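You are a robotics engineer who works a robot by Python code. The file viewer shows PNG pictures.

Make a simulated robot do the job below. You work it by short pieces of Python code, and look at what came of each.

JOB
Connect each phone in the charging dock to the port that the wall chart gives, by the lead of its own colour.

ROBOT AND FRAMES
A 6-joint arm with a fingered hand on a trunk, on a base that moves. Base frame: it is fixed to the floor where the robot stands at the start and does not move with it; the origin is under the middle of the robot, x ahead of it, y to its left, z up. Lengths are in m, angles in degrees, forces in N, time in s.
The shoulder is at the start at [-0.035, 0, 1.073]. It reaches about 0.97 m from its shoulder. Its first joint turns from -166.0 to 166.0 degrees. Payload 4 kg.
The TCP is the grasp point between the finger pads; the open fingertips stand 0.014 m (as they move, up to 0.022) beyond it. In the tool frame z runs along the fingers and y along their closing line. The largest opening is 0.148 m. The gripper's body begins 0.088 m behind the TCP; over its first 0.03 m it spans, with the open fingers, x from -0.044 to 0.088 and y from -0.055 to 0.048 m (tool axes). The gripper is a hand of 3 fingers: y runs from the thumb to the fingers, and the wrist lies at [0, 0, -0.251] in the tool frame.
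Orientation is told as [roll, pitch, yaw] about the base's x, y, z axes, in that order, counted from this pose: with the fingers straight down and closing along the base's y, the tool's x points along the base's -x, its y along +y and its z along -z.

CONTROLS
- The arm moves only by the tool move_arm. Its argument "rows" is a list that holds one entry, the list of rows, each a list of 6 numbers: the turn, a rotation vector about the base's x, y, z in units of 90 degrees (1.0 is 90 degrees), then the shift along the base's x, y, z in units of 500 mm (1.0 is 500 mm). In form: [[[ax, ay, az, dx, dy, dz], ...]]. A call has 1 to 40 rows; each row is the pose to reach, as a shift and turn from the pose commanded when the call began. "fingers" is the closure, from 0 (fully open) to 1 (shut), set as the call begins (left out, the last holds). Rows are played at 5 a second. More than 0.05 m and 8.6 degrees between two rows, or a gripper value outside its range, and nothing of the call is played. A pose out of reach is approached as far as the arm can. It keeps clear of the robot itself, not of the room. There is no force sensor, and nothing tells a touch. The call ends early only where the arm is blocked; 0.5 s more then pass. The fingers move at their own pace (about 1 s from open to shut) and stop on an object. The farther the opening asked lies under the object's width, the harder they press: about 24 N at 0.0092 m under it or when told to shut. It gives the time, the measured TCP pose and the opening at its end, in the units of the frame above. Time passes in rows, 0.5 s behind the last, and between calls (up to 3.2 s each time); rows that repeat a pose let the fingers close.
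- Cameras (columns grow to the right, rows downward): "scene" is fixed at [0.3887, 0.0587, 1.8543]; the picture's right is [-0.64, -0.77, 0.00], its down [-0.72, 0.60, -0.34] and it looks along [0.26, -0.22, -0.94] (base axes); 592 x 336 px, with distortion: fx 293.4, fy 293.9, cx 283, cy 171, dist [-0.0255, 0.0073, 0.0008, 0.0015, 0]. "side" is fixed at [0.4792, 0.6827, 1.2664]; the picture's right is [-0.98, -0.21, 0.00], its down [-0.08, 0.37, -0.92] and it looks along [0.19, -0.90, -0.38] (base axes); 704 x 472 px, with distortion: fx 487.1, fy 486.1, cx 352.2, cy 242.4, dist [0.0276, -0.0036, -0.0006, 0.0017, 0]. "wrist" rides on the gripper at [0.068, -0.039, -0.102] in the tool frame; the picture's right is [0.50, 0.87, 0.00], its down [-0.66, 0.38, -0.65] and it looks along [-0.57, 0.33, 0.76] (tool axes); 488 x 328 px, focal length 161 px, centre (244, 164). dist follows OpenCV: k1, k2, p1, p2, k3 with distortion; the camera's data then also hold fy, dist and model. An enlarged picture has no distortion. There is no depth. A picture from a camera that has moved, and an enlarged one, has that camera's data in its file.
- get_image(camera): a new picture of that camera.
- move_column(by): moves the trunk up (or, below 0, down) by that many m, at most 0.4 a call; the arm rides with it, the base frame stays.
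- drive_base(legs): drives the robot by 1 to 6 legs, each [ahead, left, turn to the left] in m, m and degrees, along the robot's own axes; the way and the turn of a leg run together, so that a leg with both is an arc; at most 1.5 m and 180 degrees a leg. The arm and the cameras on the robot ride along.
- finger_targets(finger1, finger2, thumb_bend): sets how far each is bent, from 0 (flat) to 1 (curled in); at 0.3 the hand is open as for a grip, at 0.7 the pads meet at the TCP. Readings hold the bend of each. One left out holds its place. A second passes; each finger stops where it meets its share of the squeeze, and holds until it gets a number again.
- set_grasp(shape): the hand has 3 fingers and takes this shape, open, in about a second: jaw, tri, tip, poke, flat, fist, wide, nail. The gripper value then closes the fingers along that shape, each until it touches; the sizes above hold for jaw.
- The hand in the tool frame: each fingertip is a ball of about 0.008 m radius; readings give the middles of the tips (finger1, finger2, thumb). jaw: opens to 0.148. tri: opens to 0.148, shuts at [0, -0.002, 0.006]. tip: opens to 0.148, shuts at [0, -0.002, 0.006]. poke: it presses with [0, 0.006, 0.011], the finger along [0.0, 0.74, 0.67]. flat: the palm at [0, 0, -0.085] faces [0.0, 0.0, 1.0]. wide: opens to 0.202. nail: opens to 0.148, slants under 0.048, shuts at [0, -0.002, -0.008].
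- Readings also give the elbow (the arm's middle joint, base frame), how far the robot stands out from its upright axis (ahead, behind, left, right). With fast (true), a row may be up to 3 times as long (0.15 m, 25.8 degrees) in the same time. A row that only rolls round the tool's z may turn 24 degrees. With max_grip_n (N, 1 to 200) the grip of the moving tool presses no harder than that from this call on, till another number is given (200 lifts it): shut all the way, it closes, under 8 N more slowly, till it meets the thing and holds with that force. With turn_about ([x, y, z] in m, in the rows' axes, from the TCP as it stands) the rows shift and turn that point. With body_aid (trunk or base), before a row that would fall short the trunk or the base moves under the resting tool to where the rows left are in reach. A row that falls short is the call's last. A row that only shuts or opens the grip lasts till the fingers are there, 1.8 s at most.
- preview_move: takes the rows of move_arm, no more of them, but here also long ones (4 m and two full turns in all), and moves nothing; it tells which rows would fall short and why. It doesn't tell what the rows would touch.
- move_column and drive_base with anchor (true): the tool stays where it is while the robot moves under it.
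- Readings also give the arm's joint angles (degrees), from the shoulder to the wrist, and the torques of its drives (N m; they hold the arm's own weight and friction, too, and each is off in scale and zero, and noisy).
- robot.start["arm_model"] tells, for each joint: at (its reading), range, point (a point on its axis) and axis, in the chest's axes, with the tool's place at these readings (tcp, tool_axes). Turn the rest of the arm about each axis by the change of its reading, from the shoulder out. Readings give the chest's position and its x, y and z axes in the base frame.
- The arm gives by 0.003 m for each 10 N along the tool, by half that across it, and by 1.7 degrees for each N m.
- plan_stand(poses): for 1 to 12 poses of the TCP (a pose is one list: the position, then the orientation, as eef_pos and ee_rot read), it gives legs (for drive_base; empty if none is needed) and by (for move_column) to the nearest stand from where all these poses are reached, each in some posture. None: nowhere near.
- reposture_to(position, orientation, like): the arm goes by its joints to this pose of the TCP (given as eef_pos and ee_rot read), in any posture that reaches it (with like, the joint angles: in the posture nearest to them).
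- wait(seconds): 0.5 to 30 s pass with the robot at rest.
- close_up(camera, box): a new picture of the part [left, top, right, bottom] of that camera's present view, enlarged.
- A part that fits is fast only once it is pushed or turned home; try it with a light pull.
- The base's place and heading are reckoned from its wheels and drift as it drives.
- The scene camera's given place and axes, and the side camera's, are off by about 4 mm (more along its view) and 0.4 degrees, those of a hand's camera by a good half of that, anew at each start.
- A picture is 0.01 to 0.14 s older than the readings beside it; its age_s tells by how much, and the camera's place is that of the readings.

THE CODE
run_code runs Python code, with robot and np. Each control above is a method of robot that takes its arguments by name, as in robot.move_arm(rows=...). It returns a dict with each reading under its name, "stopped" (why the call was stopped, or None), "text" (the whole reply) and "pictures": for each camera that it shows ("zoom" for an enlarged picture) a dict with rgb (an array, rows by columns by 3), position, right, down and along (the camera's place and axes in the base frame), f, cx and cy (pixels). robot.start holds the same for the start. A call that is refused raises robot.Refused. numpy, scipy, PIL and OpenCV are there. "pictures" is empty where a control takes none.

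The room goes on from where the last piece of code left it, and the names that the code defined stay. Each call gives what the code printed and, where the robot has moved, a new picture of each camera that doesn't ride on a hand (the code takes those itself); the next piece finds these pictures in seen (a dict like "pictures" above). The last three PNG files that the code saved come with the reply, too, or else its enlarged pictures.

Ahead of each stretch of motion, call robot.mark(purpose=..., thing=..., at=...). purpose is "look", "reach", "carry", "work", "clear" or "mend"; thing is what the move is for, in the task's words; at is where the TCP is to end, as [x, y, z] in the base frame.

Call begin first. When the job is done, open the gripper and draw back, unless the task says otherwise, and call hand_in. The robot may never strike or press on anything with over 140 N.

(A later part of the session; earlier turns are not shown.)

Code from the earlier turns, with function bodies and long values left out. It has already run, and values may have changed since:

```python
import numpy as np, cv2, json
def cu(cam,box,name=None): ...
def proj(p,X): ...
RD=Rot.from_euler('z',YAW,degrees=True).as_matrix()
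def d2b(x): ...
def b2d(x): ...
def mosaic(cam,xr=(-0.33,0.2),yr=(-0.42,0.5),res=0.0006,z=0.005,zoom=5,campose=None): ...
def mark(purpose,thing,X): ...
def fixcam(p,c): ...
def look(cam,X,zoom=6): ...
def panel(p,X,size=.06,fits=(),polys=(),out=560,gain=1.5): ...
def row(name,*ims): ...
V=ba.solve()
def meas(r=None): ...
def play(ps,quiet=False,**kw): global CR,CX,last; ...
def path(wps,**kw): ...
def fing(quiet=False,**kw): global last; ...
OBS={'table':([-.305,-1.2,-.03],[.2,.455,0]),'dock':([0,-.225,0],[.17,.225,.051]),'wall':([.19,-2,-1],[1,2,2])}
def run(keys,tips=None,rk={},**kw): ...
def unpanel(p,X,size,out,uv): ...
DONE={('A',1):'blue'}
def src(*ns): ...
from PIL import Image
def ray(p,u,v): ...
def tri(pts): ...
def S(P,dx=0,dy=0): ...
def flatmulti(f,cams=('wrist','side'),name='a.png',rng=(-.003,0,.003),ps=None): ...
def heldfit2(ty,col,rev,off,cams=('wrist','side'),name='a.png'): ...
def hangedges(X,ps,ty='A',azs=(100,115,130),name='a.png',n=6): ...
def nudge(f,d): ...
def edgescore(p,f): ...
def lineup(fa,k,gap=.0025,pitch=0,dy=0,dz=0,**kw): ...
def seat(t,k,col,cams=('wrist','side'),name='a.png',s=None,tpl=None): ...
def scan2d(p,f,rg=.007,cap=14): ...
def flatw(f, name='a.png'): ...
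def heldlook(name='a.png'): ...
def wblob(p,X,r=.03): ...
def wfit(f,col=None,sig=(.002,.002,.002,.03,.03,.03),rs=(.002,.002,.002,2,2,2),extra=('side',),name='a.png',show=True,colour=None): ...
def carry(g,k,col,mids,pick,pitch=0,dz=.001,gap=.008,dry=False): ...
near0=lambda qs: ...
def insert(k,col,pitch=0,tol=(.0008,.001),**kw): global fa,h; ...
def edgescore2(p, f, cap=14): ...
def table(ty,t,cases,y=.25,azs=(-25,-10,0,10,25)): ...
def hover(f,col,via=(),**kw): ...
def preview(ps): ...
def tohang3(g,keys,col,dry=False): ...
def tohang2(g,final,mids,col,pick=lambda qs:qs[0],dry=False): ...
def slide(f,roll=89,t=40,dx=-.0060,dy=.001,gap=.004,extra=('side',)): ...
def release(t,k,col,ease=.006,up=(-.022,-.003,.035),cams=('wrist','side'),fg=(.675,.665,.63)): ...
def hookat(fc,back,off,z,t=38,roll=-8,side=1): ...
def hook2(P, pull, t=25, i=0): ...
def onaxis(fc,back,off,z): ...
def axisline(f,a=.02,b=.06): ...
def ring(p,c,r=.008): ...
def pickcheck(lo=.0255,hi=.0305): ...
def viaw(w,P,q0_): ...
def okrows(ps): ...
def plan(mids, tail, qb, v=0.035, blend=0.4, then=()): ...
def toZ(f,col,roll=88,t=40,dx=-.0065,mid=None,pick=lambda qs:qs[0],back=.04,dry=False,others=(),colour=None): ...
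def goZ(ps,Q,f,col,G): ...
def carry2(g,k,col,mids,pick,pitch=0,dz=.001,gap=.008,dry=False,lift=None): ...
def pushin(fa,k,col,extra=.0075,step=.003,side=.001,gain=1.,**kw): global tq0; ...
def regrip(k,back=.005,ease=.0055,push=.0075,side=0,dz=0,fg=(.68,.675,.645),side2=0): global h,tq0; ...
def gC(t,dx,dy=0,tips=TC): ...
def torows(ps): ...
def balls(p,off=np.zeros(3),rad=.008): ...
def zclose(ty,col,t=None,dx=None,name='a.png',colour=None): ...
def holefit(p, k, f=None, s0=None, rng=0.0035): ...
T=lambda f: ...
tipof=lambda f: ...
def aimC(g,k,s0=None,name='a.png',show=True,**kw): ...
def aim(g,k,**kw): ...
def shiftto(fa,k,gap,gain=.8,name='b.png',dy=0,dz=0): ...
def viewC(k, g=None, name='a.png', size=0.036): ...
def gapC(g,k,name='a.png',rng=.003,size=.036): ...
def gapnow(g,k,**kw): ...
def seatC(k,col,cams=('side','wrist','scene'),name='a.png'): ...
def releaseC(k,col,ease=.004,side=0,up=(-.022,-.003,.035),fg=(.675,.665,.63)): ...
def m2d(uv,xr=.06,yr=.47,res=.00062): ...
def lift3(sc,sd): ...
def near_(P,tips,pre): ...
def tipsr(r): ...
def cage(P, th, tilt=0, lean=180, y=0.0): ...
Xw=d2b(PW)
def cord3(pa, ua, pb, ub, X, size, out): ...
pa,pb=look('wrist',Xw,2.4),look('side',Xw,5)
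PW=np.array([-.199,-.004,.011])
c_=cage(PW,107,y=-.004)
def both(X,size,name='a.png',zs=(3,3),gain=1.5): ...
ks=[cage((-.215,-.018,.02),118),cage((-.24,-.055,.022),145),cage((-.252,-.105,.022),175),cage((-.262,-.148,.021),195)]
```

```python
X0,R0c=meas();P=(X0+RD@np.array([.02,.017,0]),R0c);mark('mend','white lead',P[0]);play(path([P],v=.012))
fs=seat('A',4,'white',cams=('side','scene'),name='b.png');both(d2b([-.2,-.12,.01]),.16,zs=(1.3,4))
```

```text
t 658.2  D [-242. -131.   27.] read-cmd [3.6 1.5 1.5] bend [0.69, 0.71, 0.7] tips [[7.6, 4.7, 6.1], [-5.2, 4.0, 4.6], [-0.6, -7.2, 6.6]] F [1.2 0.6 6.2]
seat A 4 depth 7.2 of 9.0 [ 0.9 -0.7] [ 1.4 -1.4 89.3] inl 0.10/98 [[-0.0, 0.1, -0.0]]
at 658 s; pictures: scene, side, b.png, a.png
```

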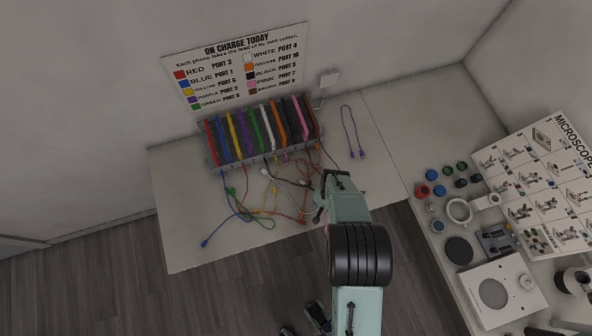

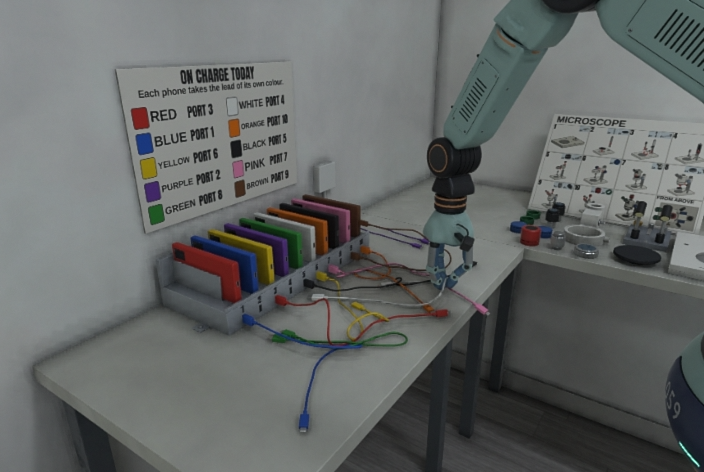

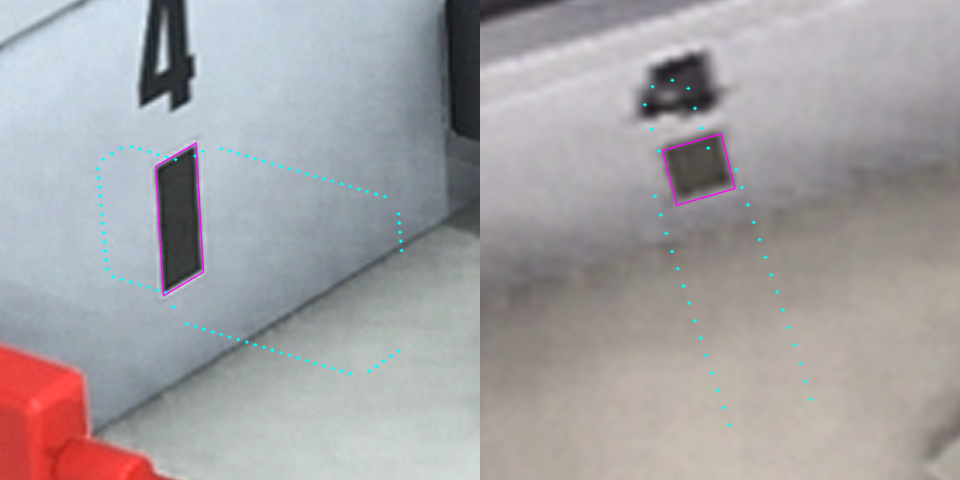

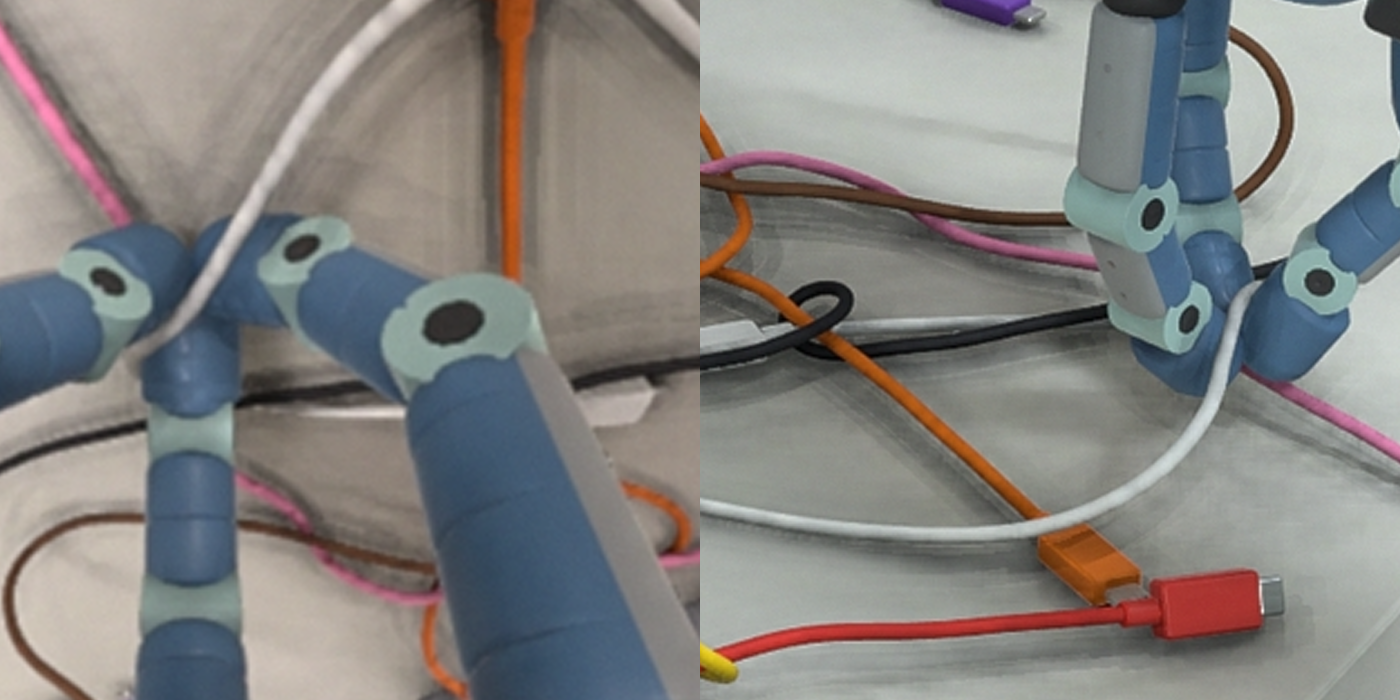

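```python
del DONE[('A',4)];OBS.pop('plA4');OBS.pop('coA4')
_cu0=cu
def mosaic2(cam,**kw):
    global cu
    cu=lambda c,box,name=None:fixcam(_cu0(c,box),V[c])
    try: return mosaic(cam,**kw)
    finally: cu=_cu0
def maps(xr=(-0.35,0.06),yr=(-0.44,0.47),res=0.00062,cams=('scene','side'),names=('a.png','b.png')):
    for c,n in zip(cams,names): Image.fromarray(mosaic2(c,xr=xr,yr=yr,res=res)).save(n)
maps()
```

```text
at 658 s; pictures: a.png, b.png
```

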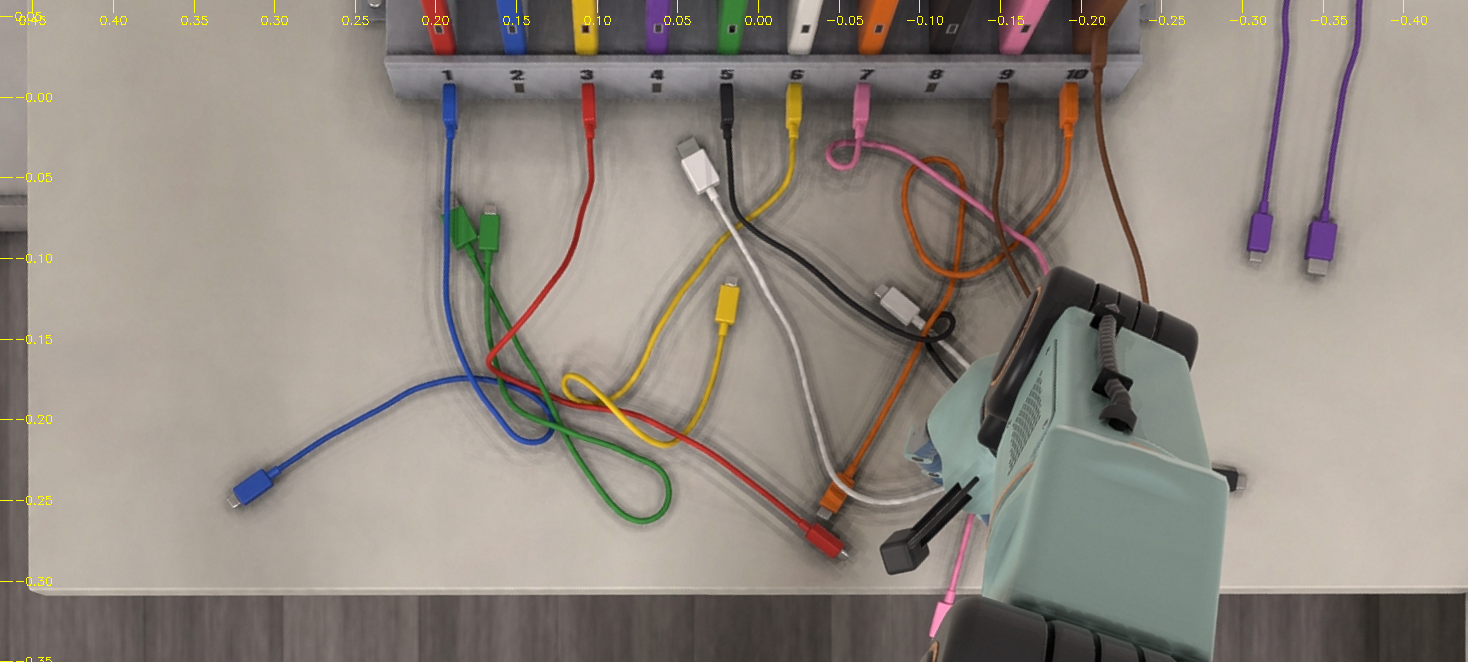

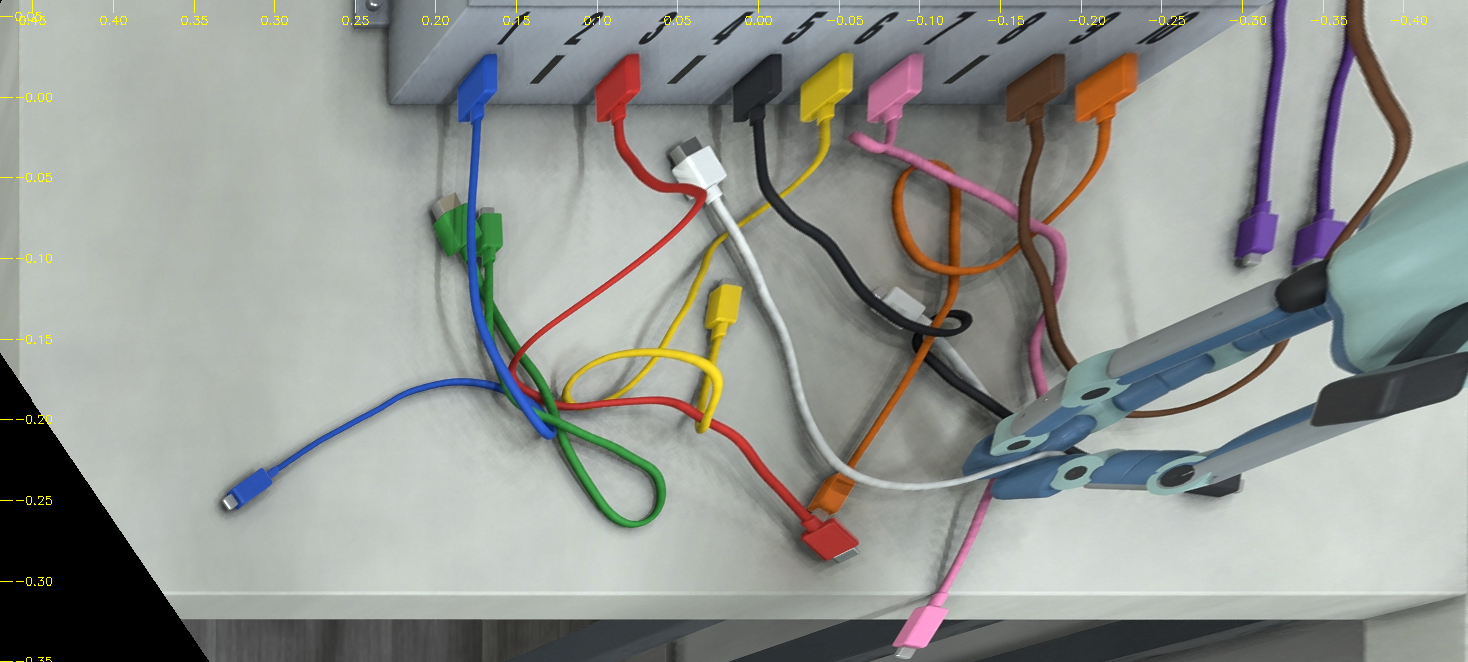

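```python
ks=[cage((-.285,-.185,.024),200)];mark('work','white lead',ks[-1][0]);run(ks,rk=dict(v=.012,show=False),tiplim=-.003)
Xc=d2b([-.19,-.13,.01]);both(Xc,.17,zs=(1.3,4));Image.open('a.png').save('c.png');maps(cams=('side',))
```

```text
table:23.2 f3L1@0 | table:8.4 nail3@0
t 660.3  D [-285. -185.   30.] read-cmd [3.2 2.3 1.5] bend [0.69, 0.71, 0.7] tips [[7.6, 4.7, 6.1], [-5.2, 4.0, 4.6], [-0.6, -7.2, 6.6]] F [2.6 1.4 6.9]
at 664 s; pictures: scene, side, c.png, a.png
```

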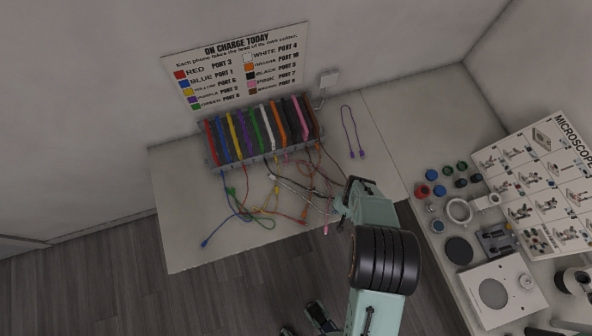

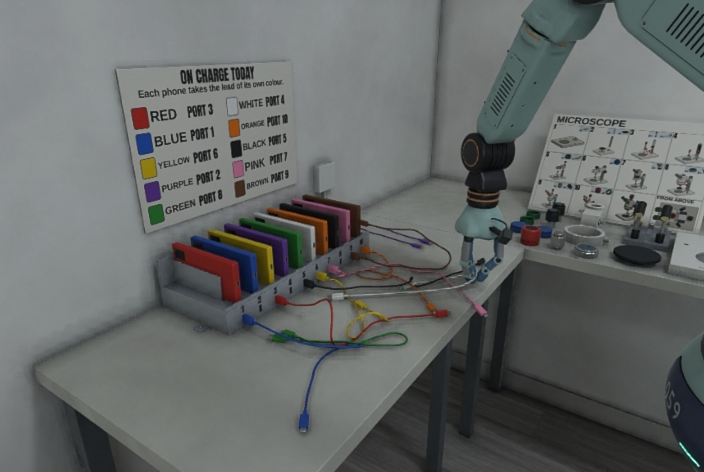

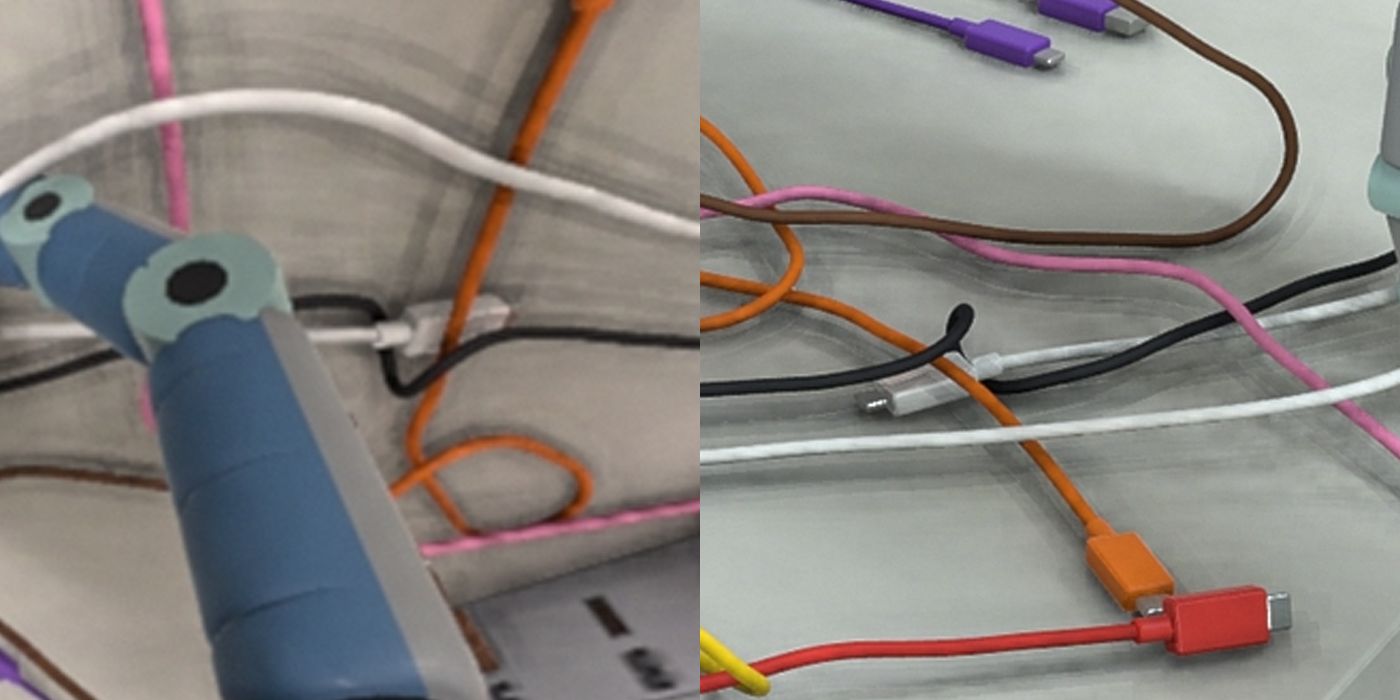

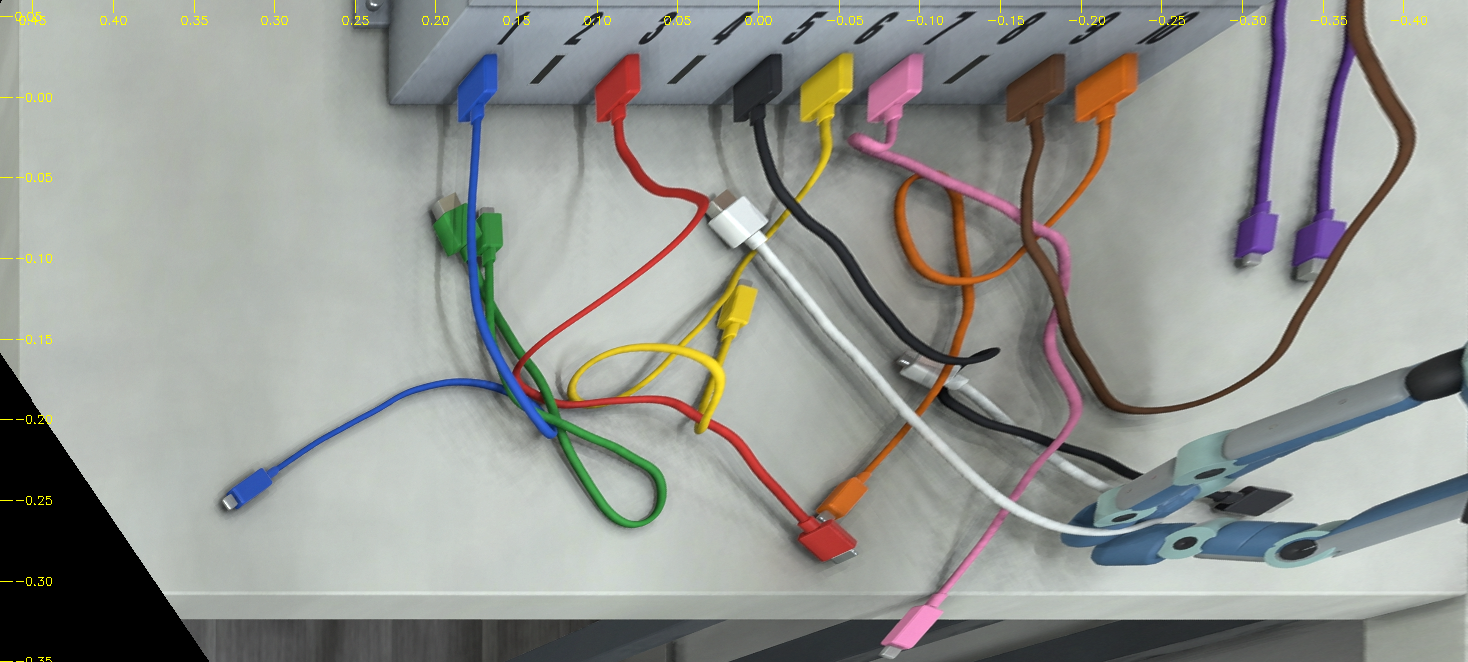

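```python
ks=[cage((-.305,-.212,.04),200)];mark('work','white lead',ks[-1][0]);run(ks,rk=dict(v=.008,show=False),tiplim=-.003)
Xc=d2b([-.2,-.13,.01]);both(Xc,.17,zs=(1.3,4))
```

```text
table:27.0 f3L1@0 | table:12.0 nail3@0
t 665.7  D [-305. -212.   46.] read-cmd [2.  1.4 0.5] bend [0.69, 0.71, 0.7] tips [[7.6, 4.7, 6.1], [-6.4, 4.1, 4.8], [-0.6, -7.2, 6.6]] F [2.8 1.2 6.6]
at 666 s; pictures: scene, side, a.png
```

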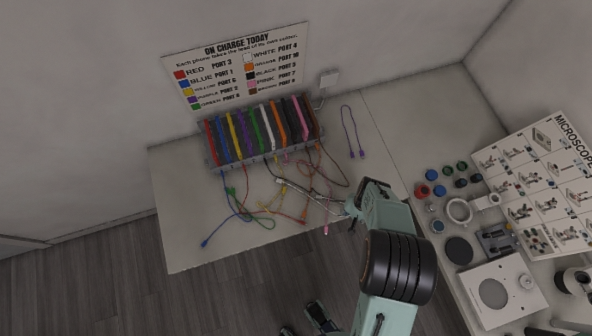

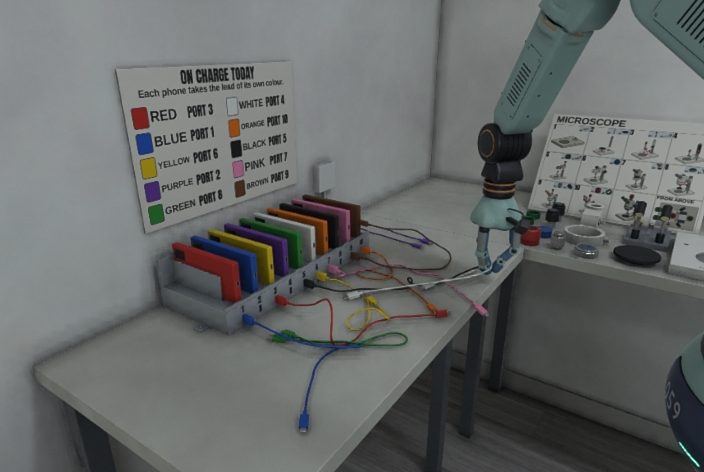

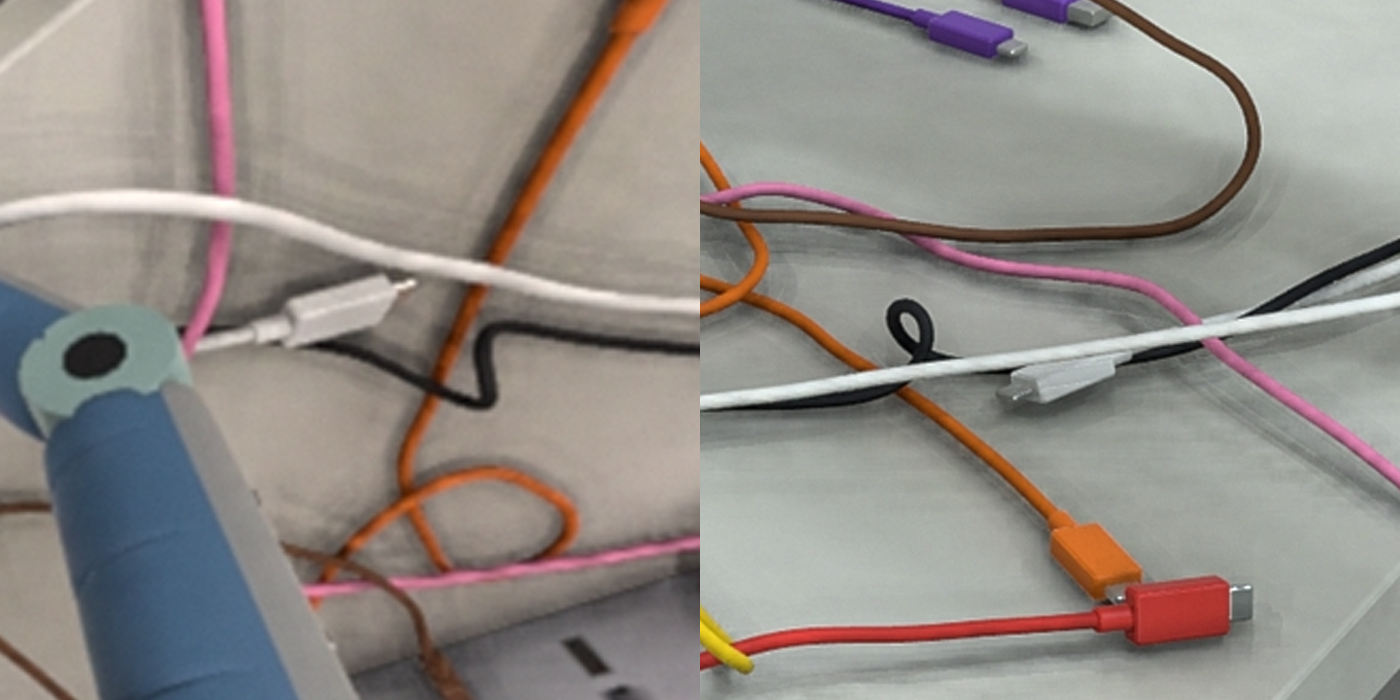

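```python
ks=[cage((-.375,-.255,.04),205)];mark('work','white lead',ks[-1][0]);print(S(ks[-1]));run(ks,rk=dict(v=.012,show=False),tiplim=-.003)
Xc=d2b([-.26,-.17,.01]);both(Xc,.2,zs=(1.3,4),name='c.png');maps(xr=(-.42,.06),yr=(-.44,.3))
```

```text
[[61, 41, 111, 12, 26, -75]]
table:27.4 nail3@0
t 668.2  D [-375. -255.   46.] read-cmd [0.6 1.7 0.3] bend [0.69, 0.71, 0.7] tips [[7.6, 4.7, 6.1], [-6.4, 4.1, 4.8], [-0.6, -7.2, 6.6]] F [ 2.8  1.4 10.6]
at 669 s; pictures: scene, side, c.png, a.png, b.png
```

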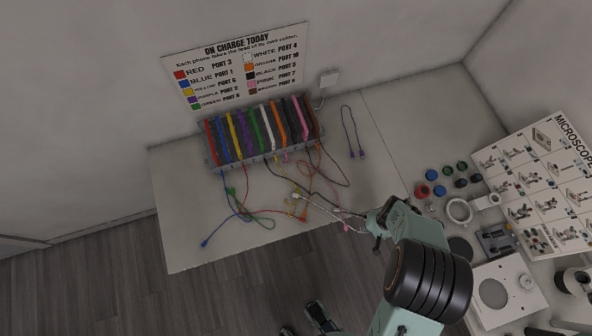

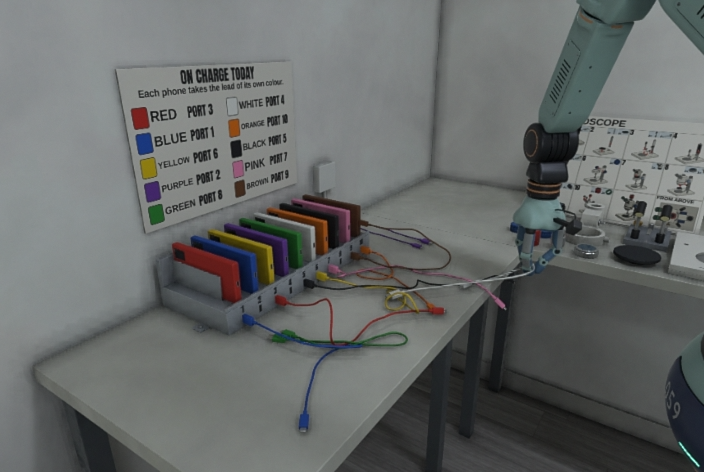

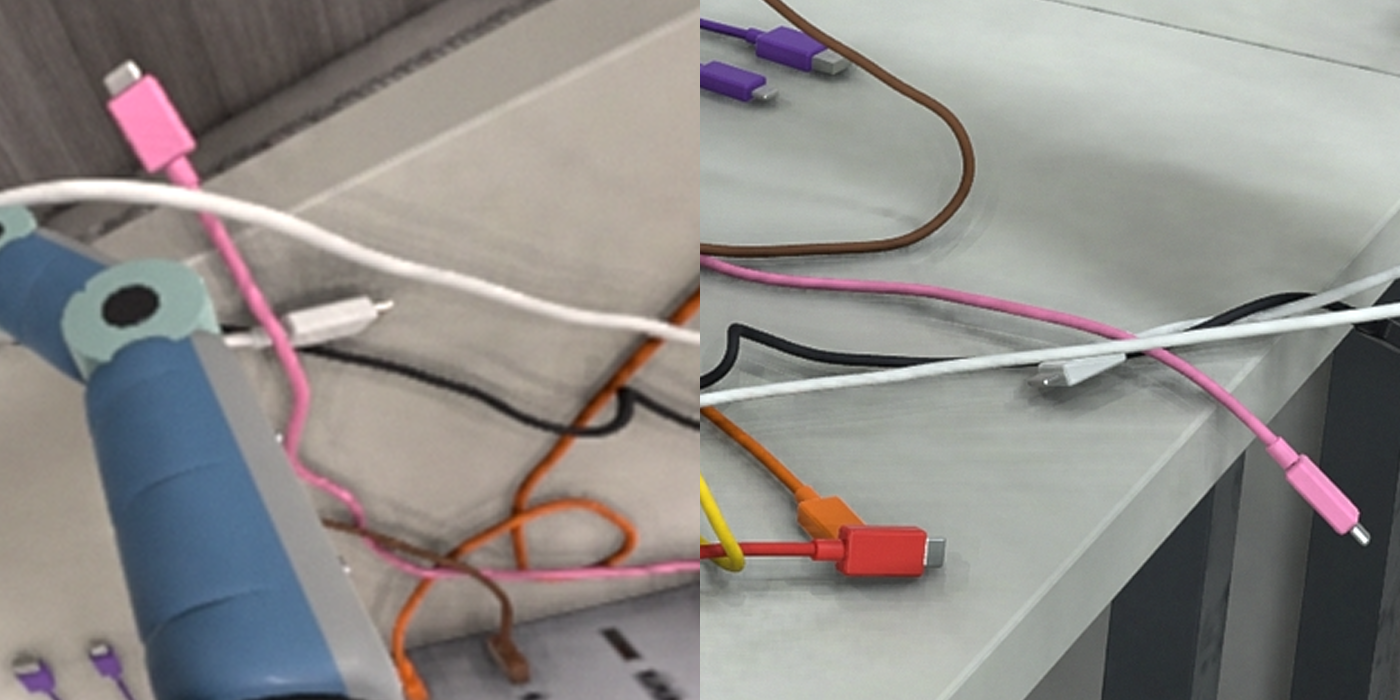

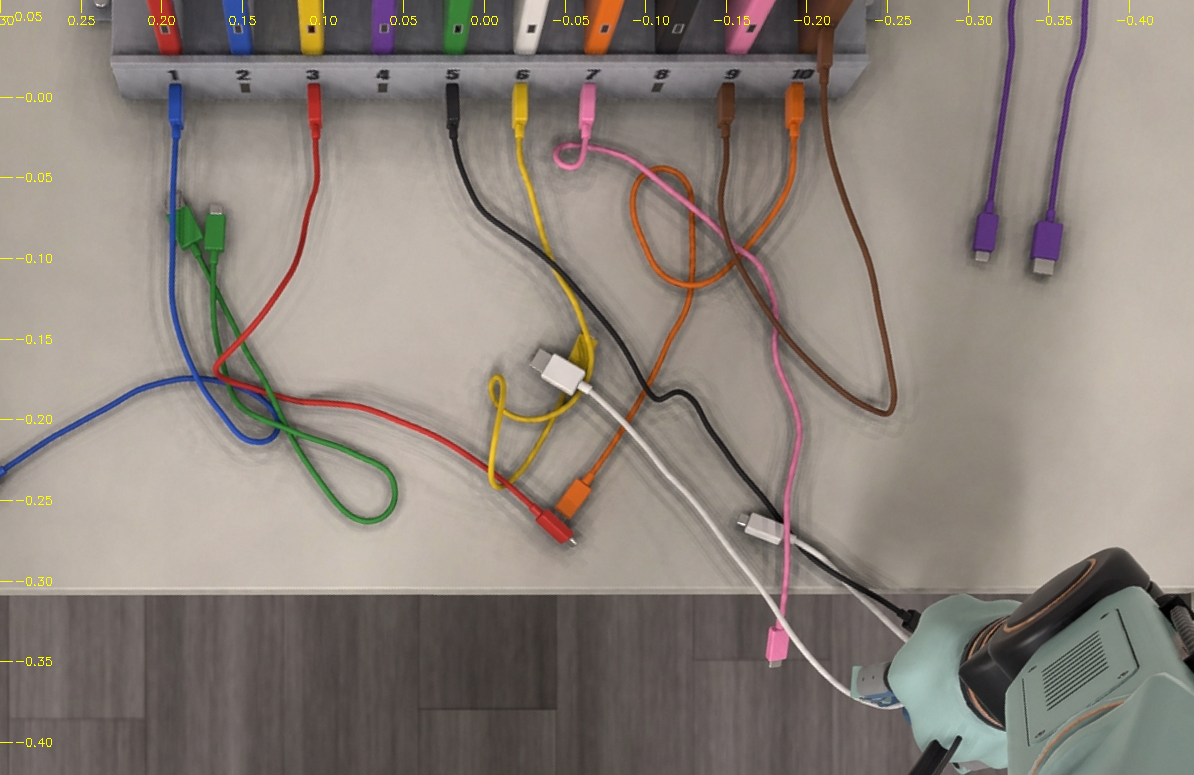

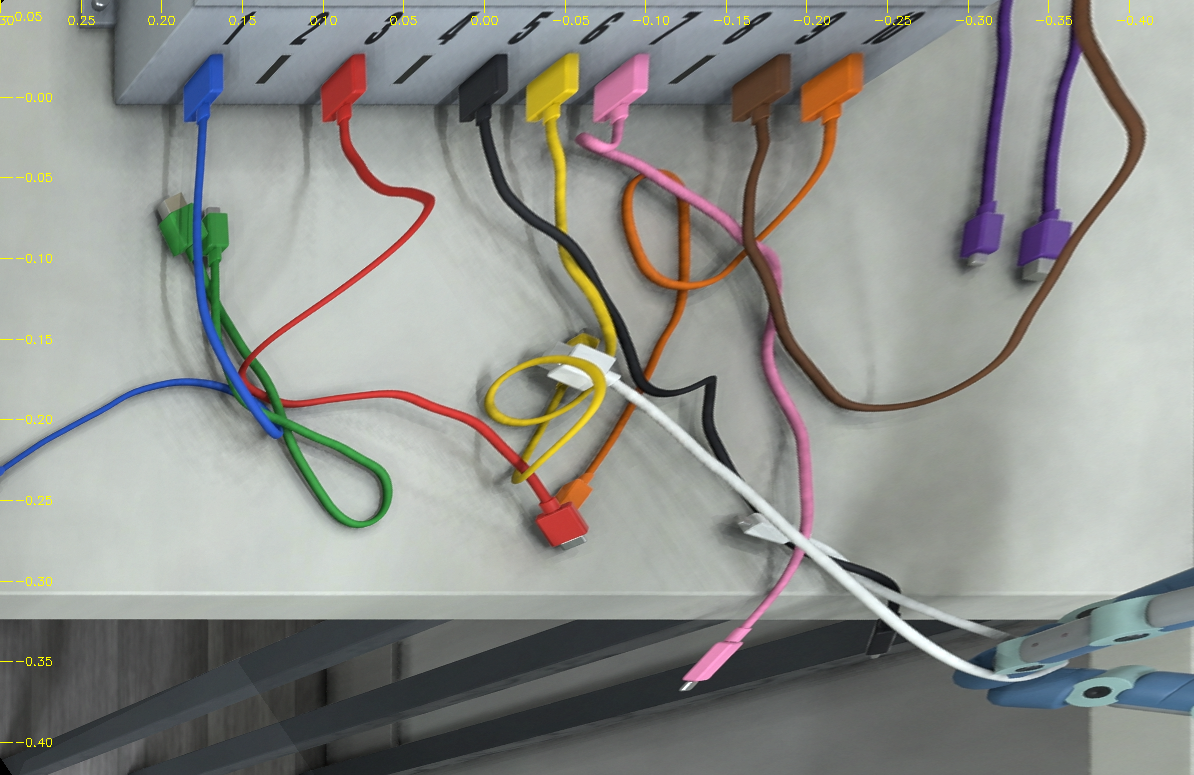

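```python
ks=[cage((-.345,-.23,.11),200),cage((-.29,-.19,.21),195)];mark('work','white lead',ks[-1][0]);run(ks,rk=dict(v=.018,show=False),tiplim=-.003)
Xc=d2b([-.27,-.15,.08]);row('a.png',panel(look('side',Xc,2.5),Xc,.34,out=800,gain=1.5),panel(look('scene',Xc,3),Xc,.34,out=800,gain=1.5))
```

```text
t 672.6  D [-290. -190.  216.] read-cmd [2.5 1.2 2.2] bend [0.69, 0.71, 0.7] tips [[7.6, 4.7, 6.1], [-6.4, 4.1, 4.8], [-0.6, -7.2, 6.6]] F [0.9 0.5 7.1]
at 673 s; pictures: scene, side, a.png
```

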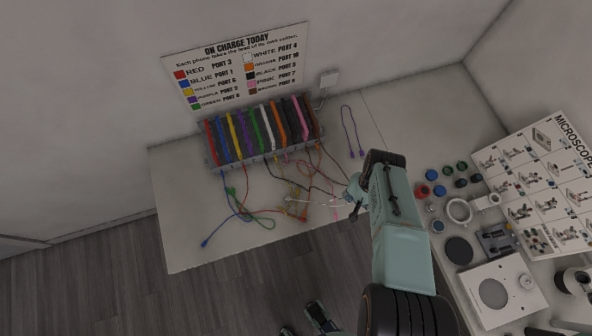

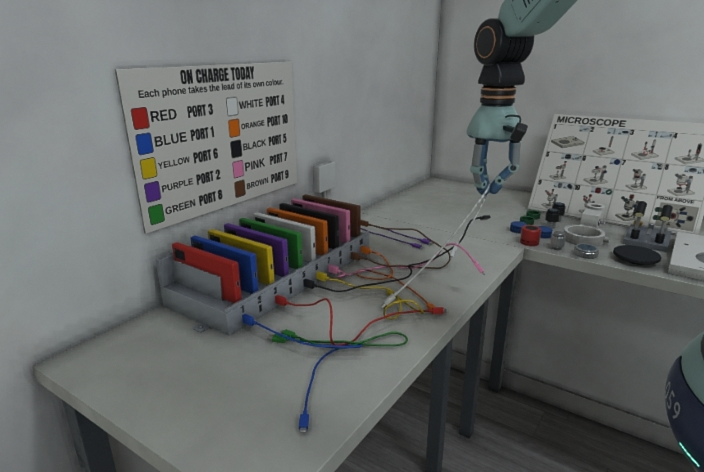

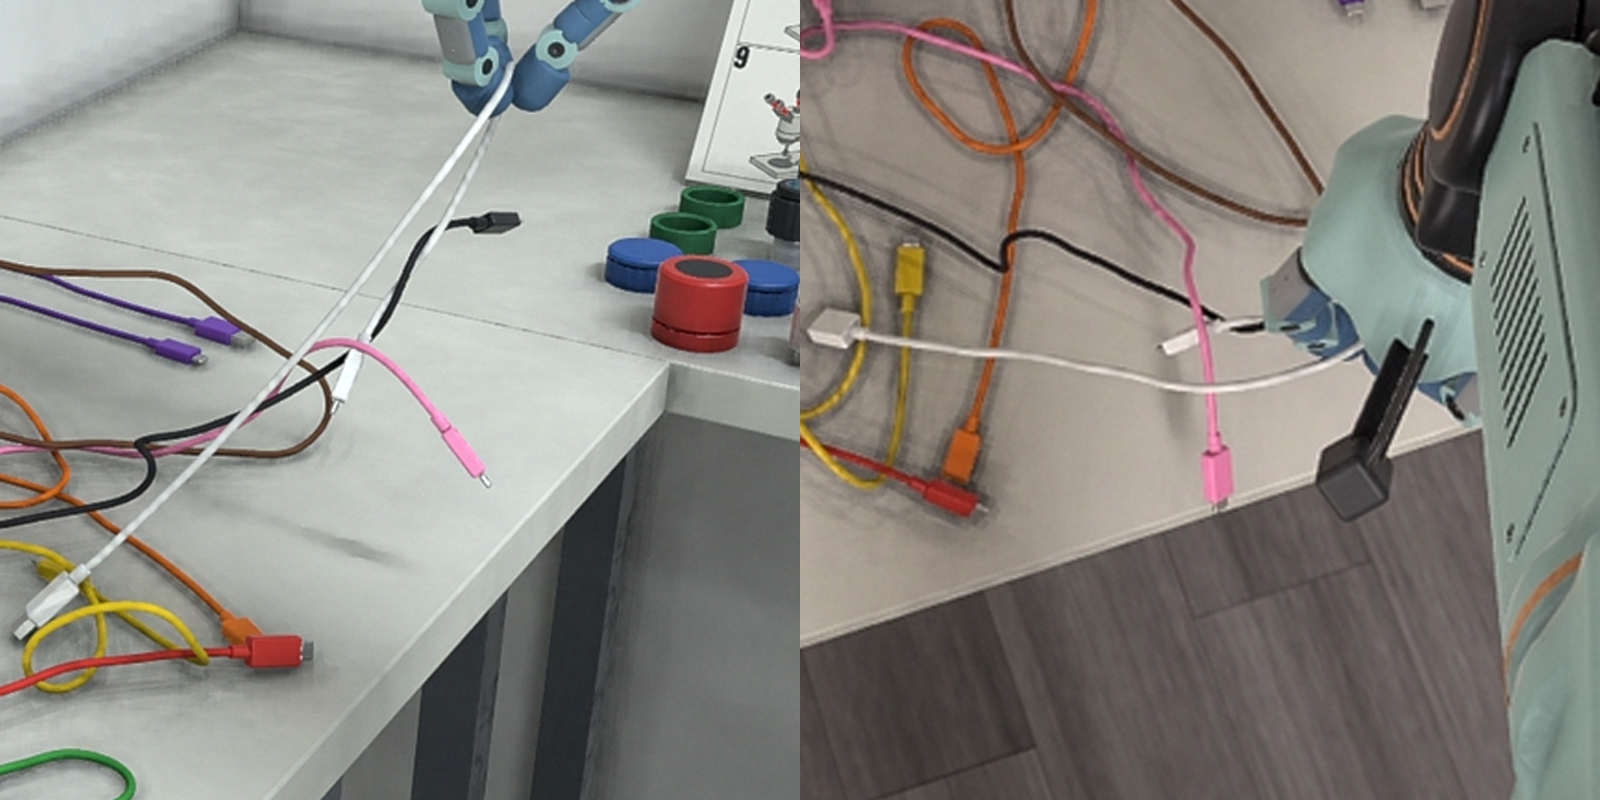

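```python
ks=[cage((-.265,-.14,.345),190)];print(S(ks[-1]));mark('work','white lead',ks[-1][0]);run(ks,rk=dict(v=.018,show=False),tiplim=-.003)
Xc=d2b([-.25,-.13,.16]);row('a.png',panel(look('side',Xc,1.9),Xc,.44,out=800,gain=1.5),panel(look('scene',Xc,2.4),Xc,.40,out=800,gain=1.5))
```

```text
[[46, 16, 90, 5, 70, -35]]

t 675.6  D [-265. -140.  351.] read-cmd [ 0.5  0.7 -0.6] bend [0.69, 0.71, 0.7] tips [[7.6, 4.7, 6.1], [-6.4, 4.1, 4.8], [-0.6, -7.2, 6.6]] F [1.  0.7 4.9]
at 676 s; pictures: scene, side, a.png
```

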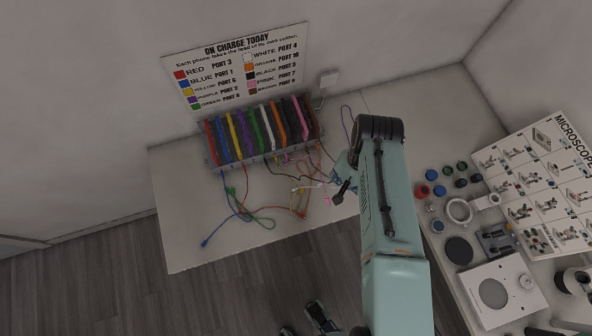

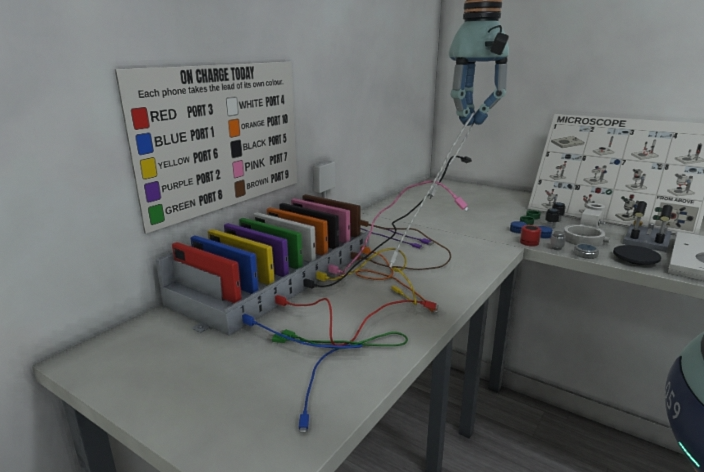

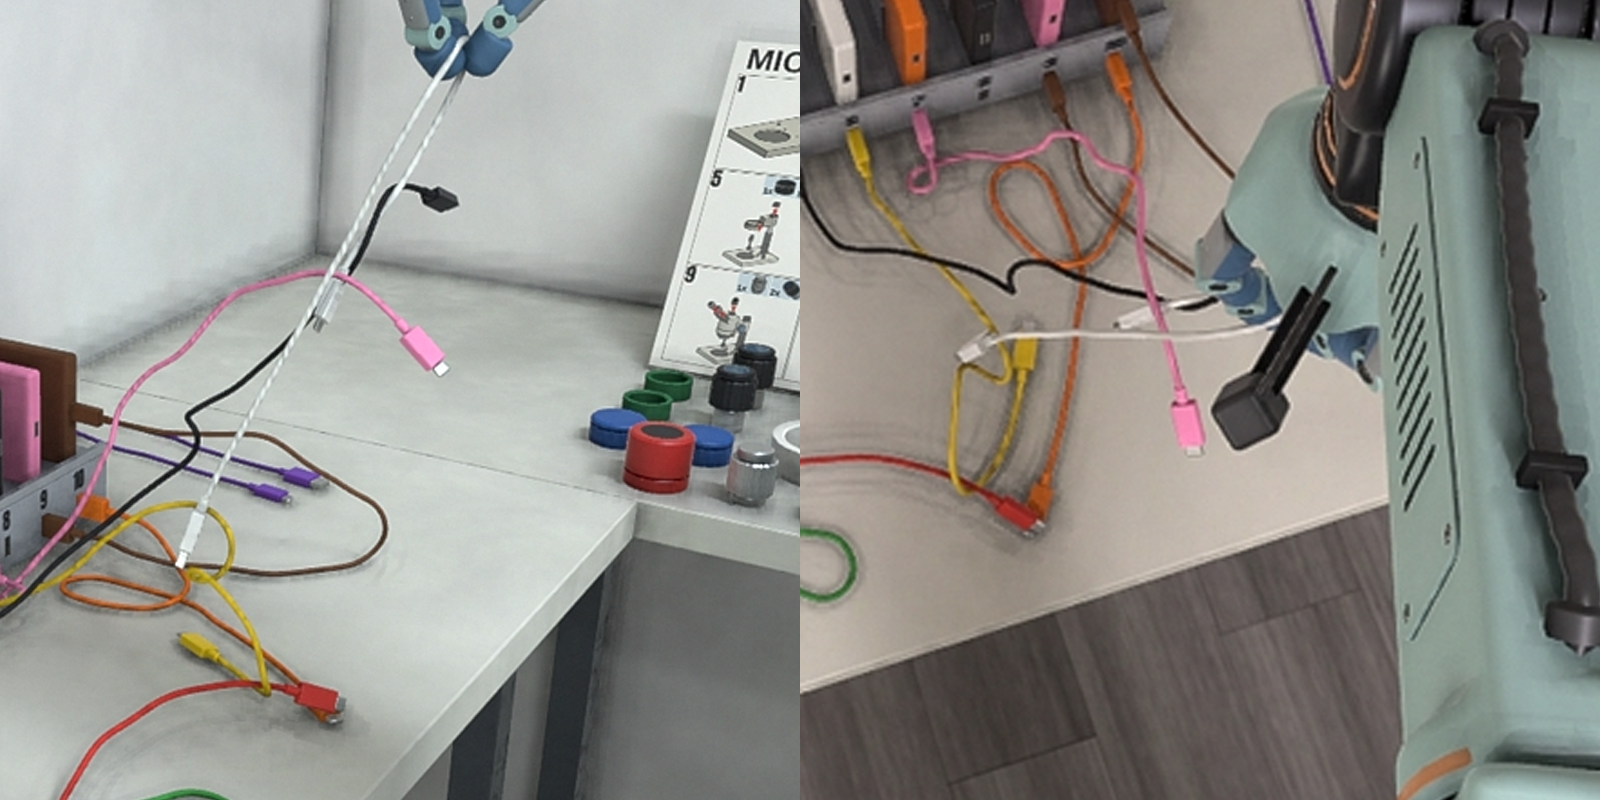

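```python
p0=look('side',Xc,1.9);p1=look('scene',Xc,2.4)
pts=[((200,512),(195,340)),((338,278),(362,307)),((392,190),(430,298))];ims=[[],[],[]]
for a,b in pts:
    X=tri([(p0,unpanel(p0,Xc,.44,800,a)),(p1,unpanel(p1,Xc,.40,800,b))]);print(b2d(X))
    for j,c in enumerate(('side','scene','wrist')): ims[j].append(panel(look(c,X,6),X,.07,out=480,gain=1.6))
Image.fromarray(np.vstack([np.hstack(i) for i in ims])).save('a.png')
```

```text
[-0.1728 -0.0495  0.1029]
[-0.2163 -0.1129  0.2279]
[-0.2343 -0.1326  0.2743]
at 677 s; pictures: a.png
```

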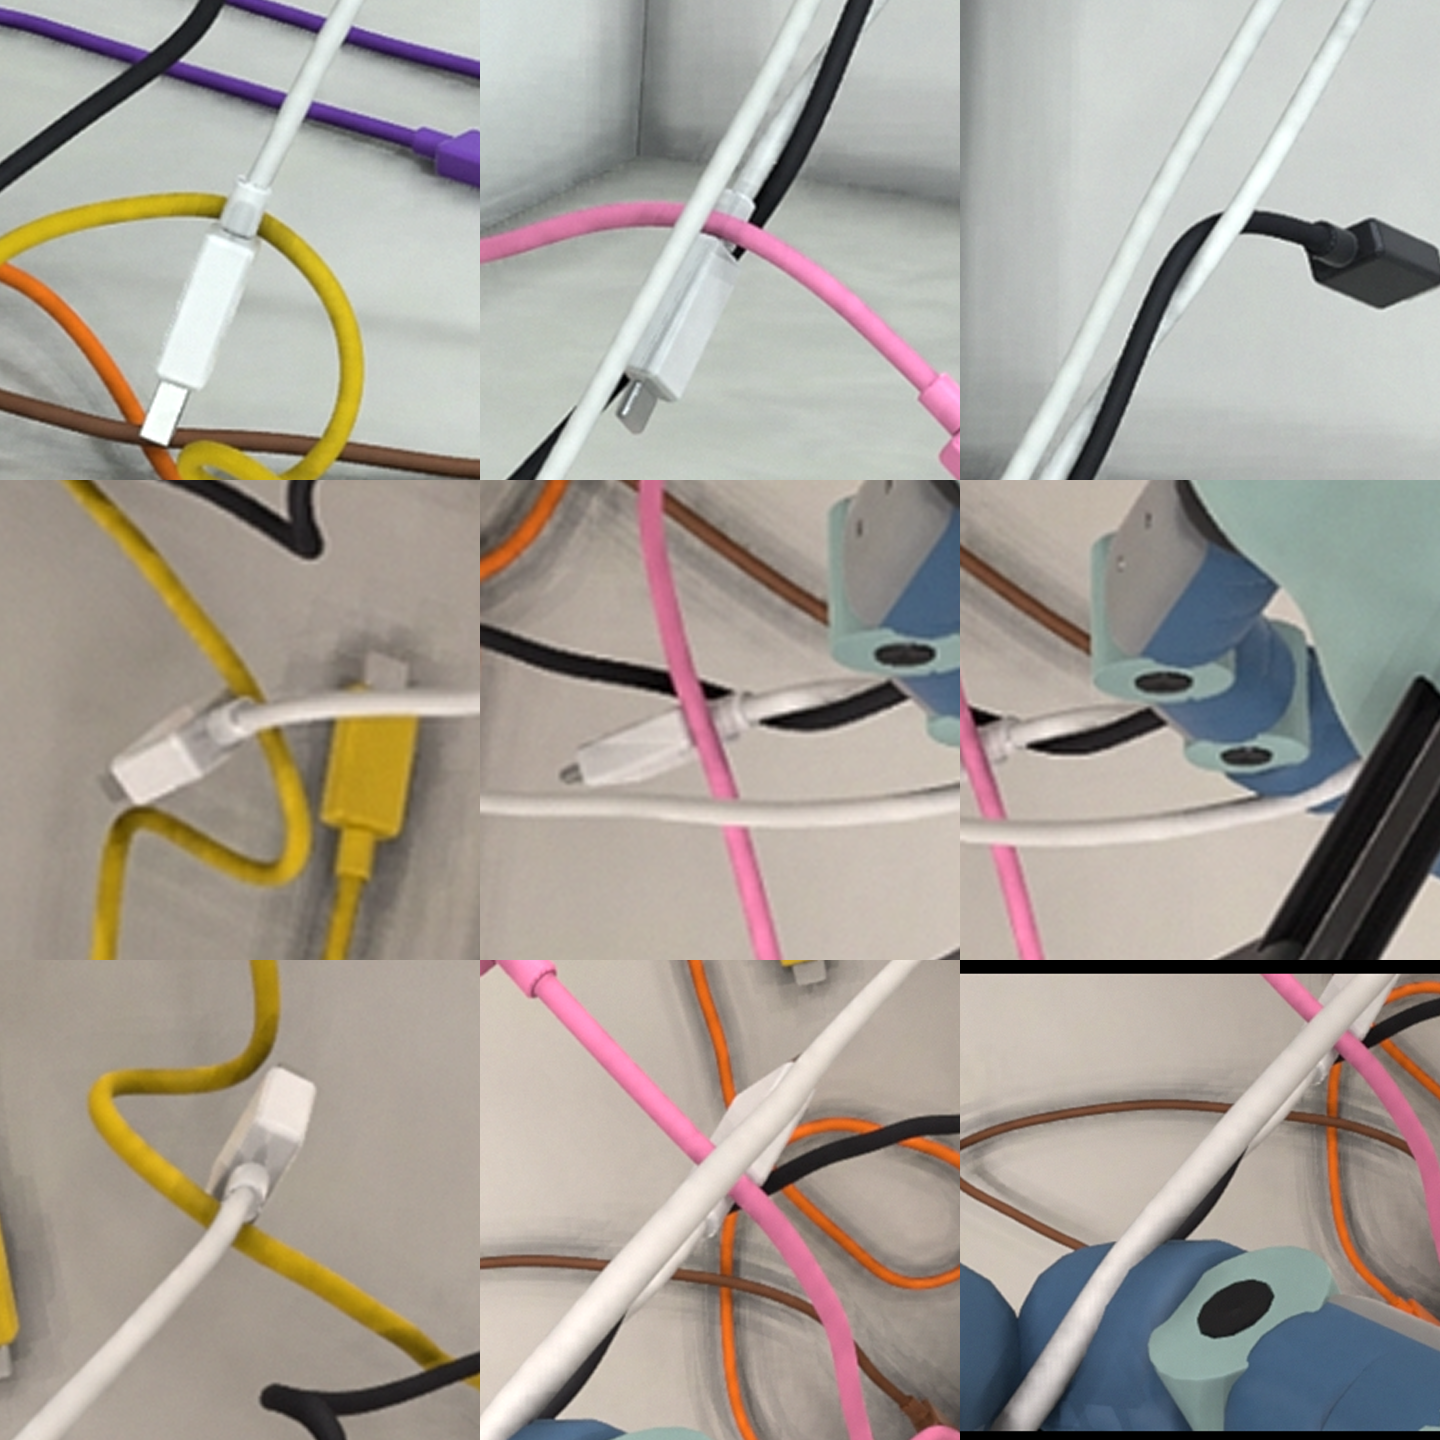

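```python
def ringto(P,th,v=.012,size=.44,Xc=None,tilt=0,lean=180):
    ks=[cage(P,th,tilt,lean)];mark('work','white lead',ks[-1][0]);run(ks,rk=dict(v=v,show=False),tiplim=-.003)
    Xc=d2b(Xc or [-.22,-.1,.18]);row('a.png',panel(look('side',Xc,1.7),Xc,size,out=800,gain=1.5),panel(look('scene',Xc,2.2),Xc,size,out=800,gain=1.5))
ringto((-.30,-.105,.37),190,size=.5)
```

```text
t 678.7  D [-300. -105.  376.] read-cmd [ 2.3 -0.4 -0.1] bend [0.7, 0.71, 0.7] tips [[7.6, 3.9, 6.1], [-6.4, 4.1, 4.8], [-0.6, -7.2, 6.6]] F [0.1 0.5 8.5]
at 679 s; pictures: scene, side, a.png
```

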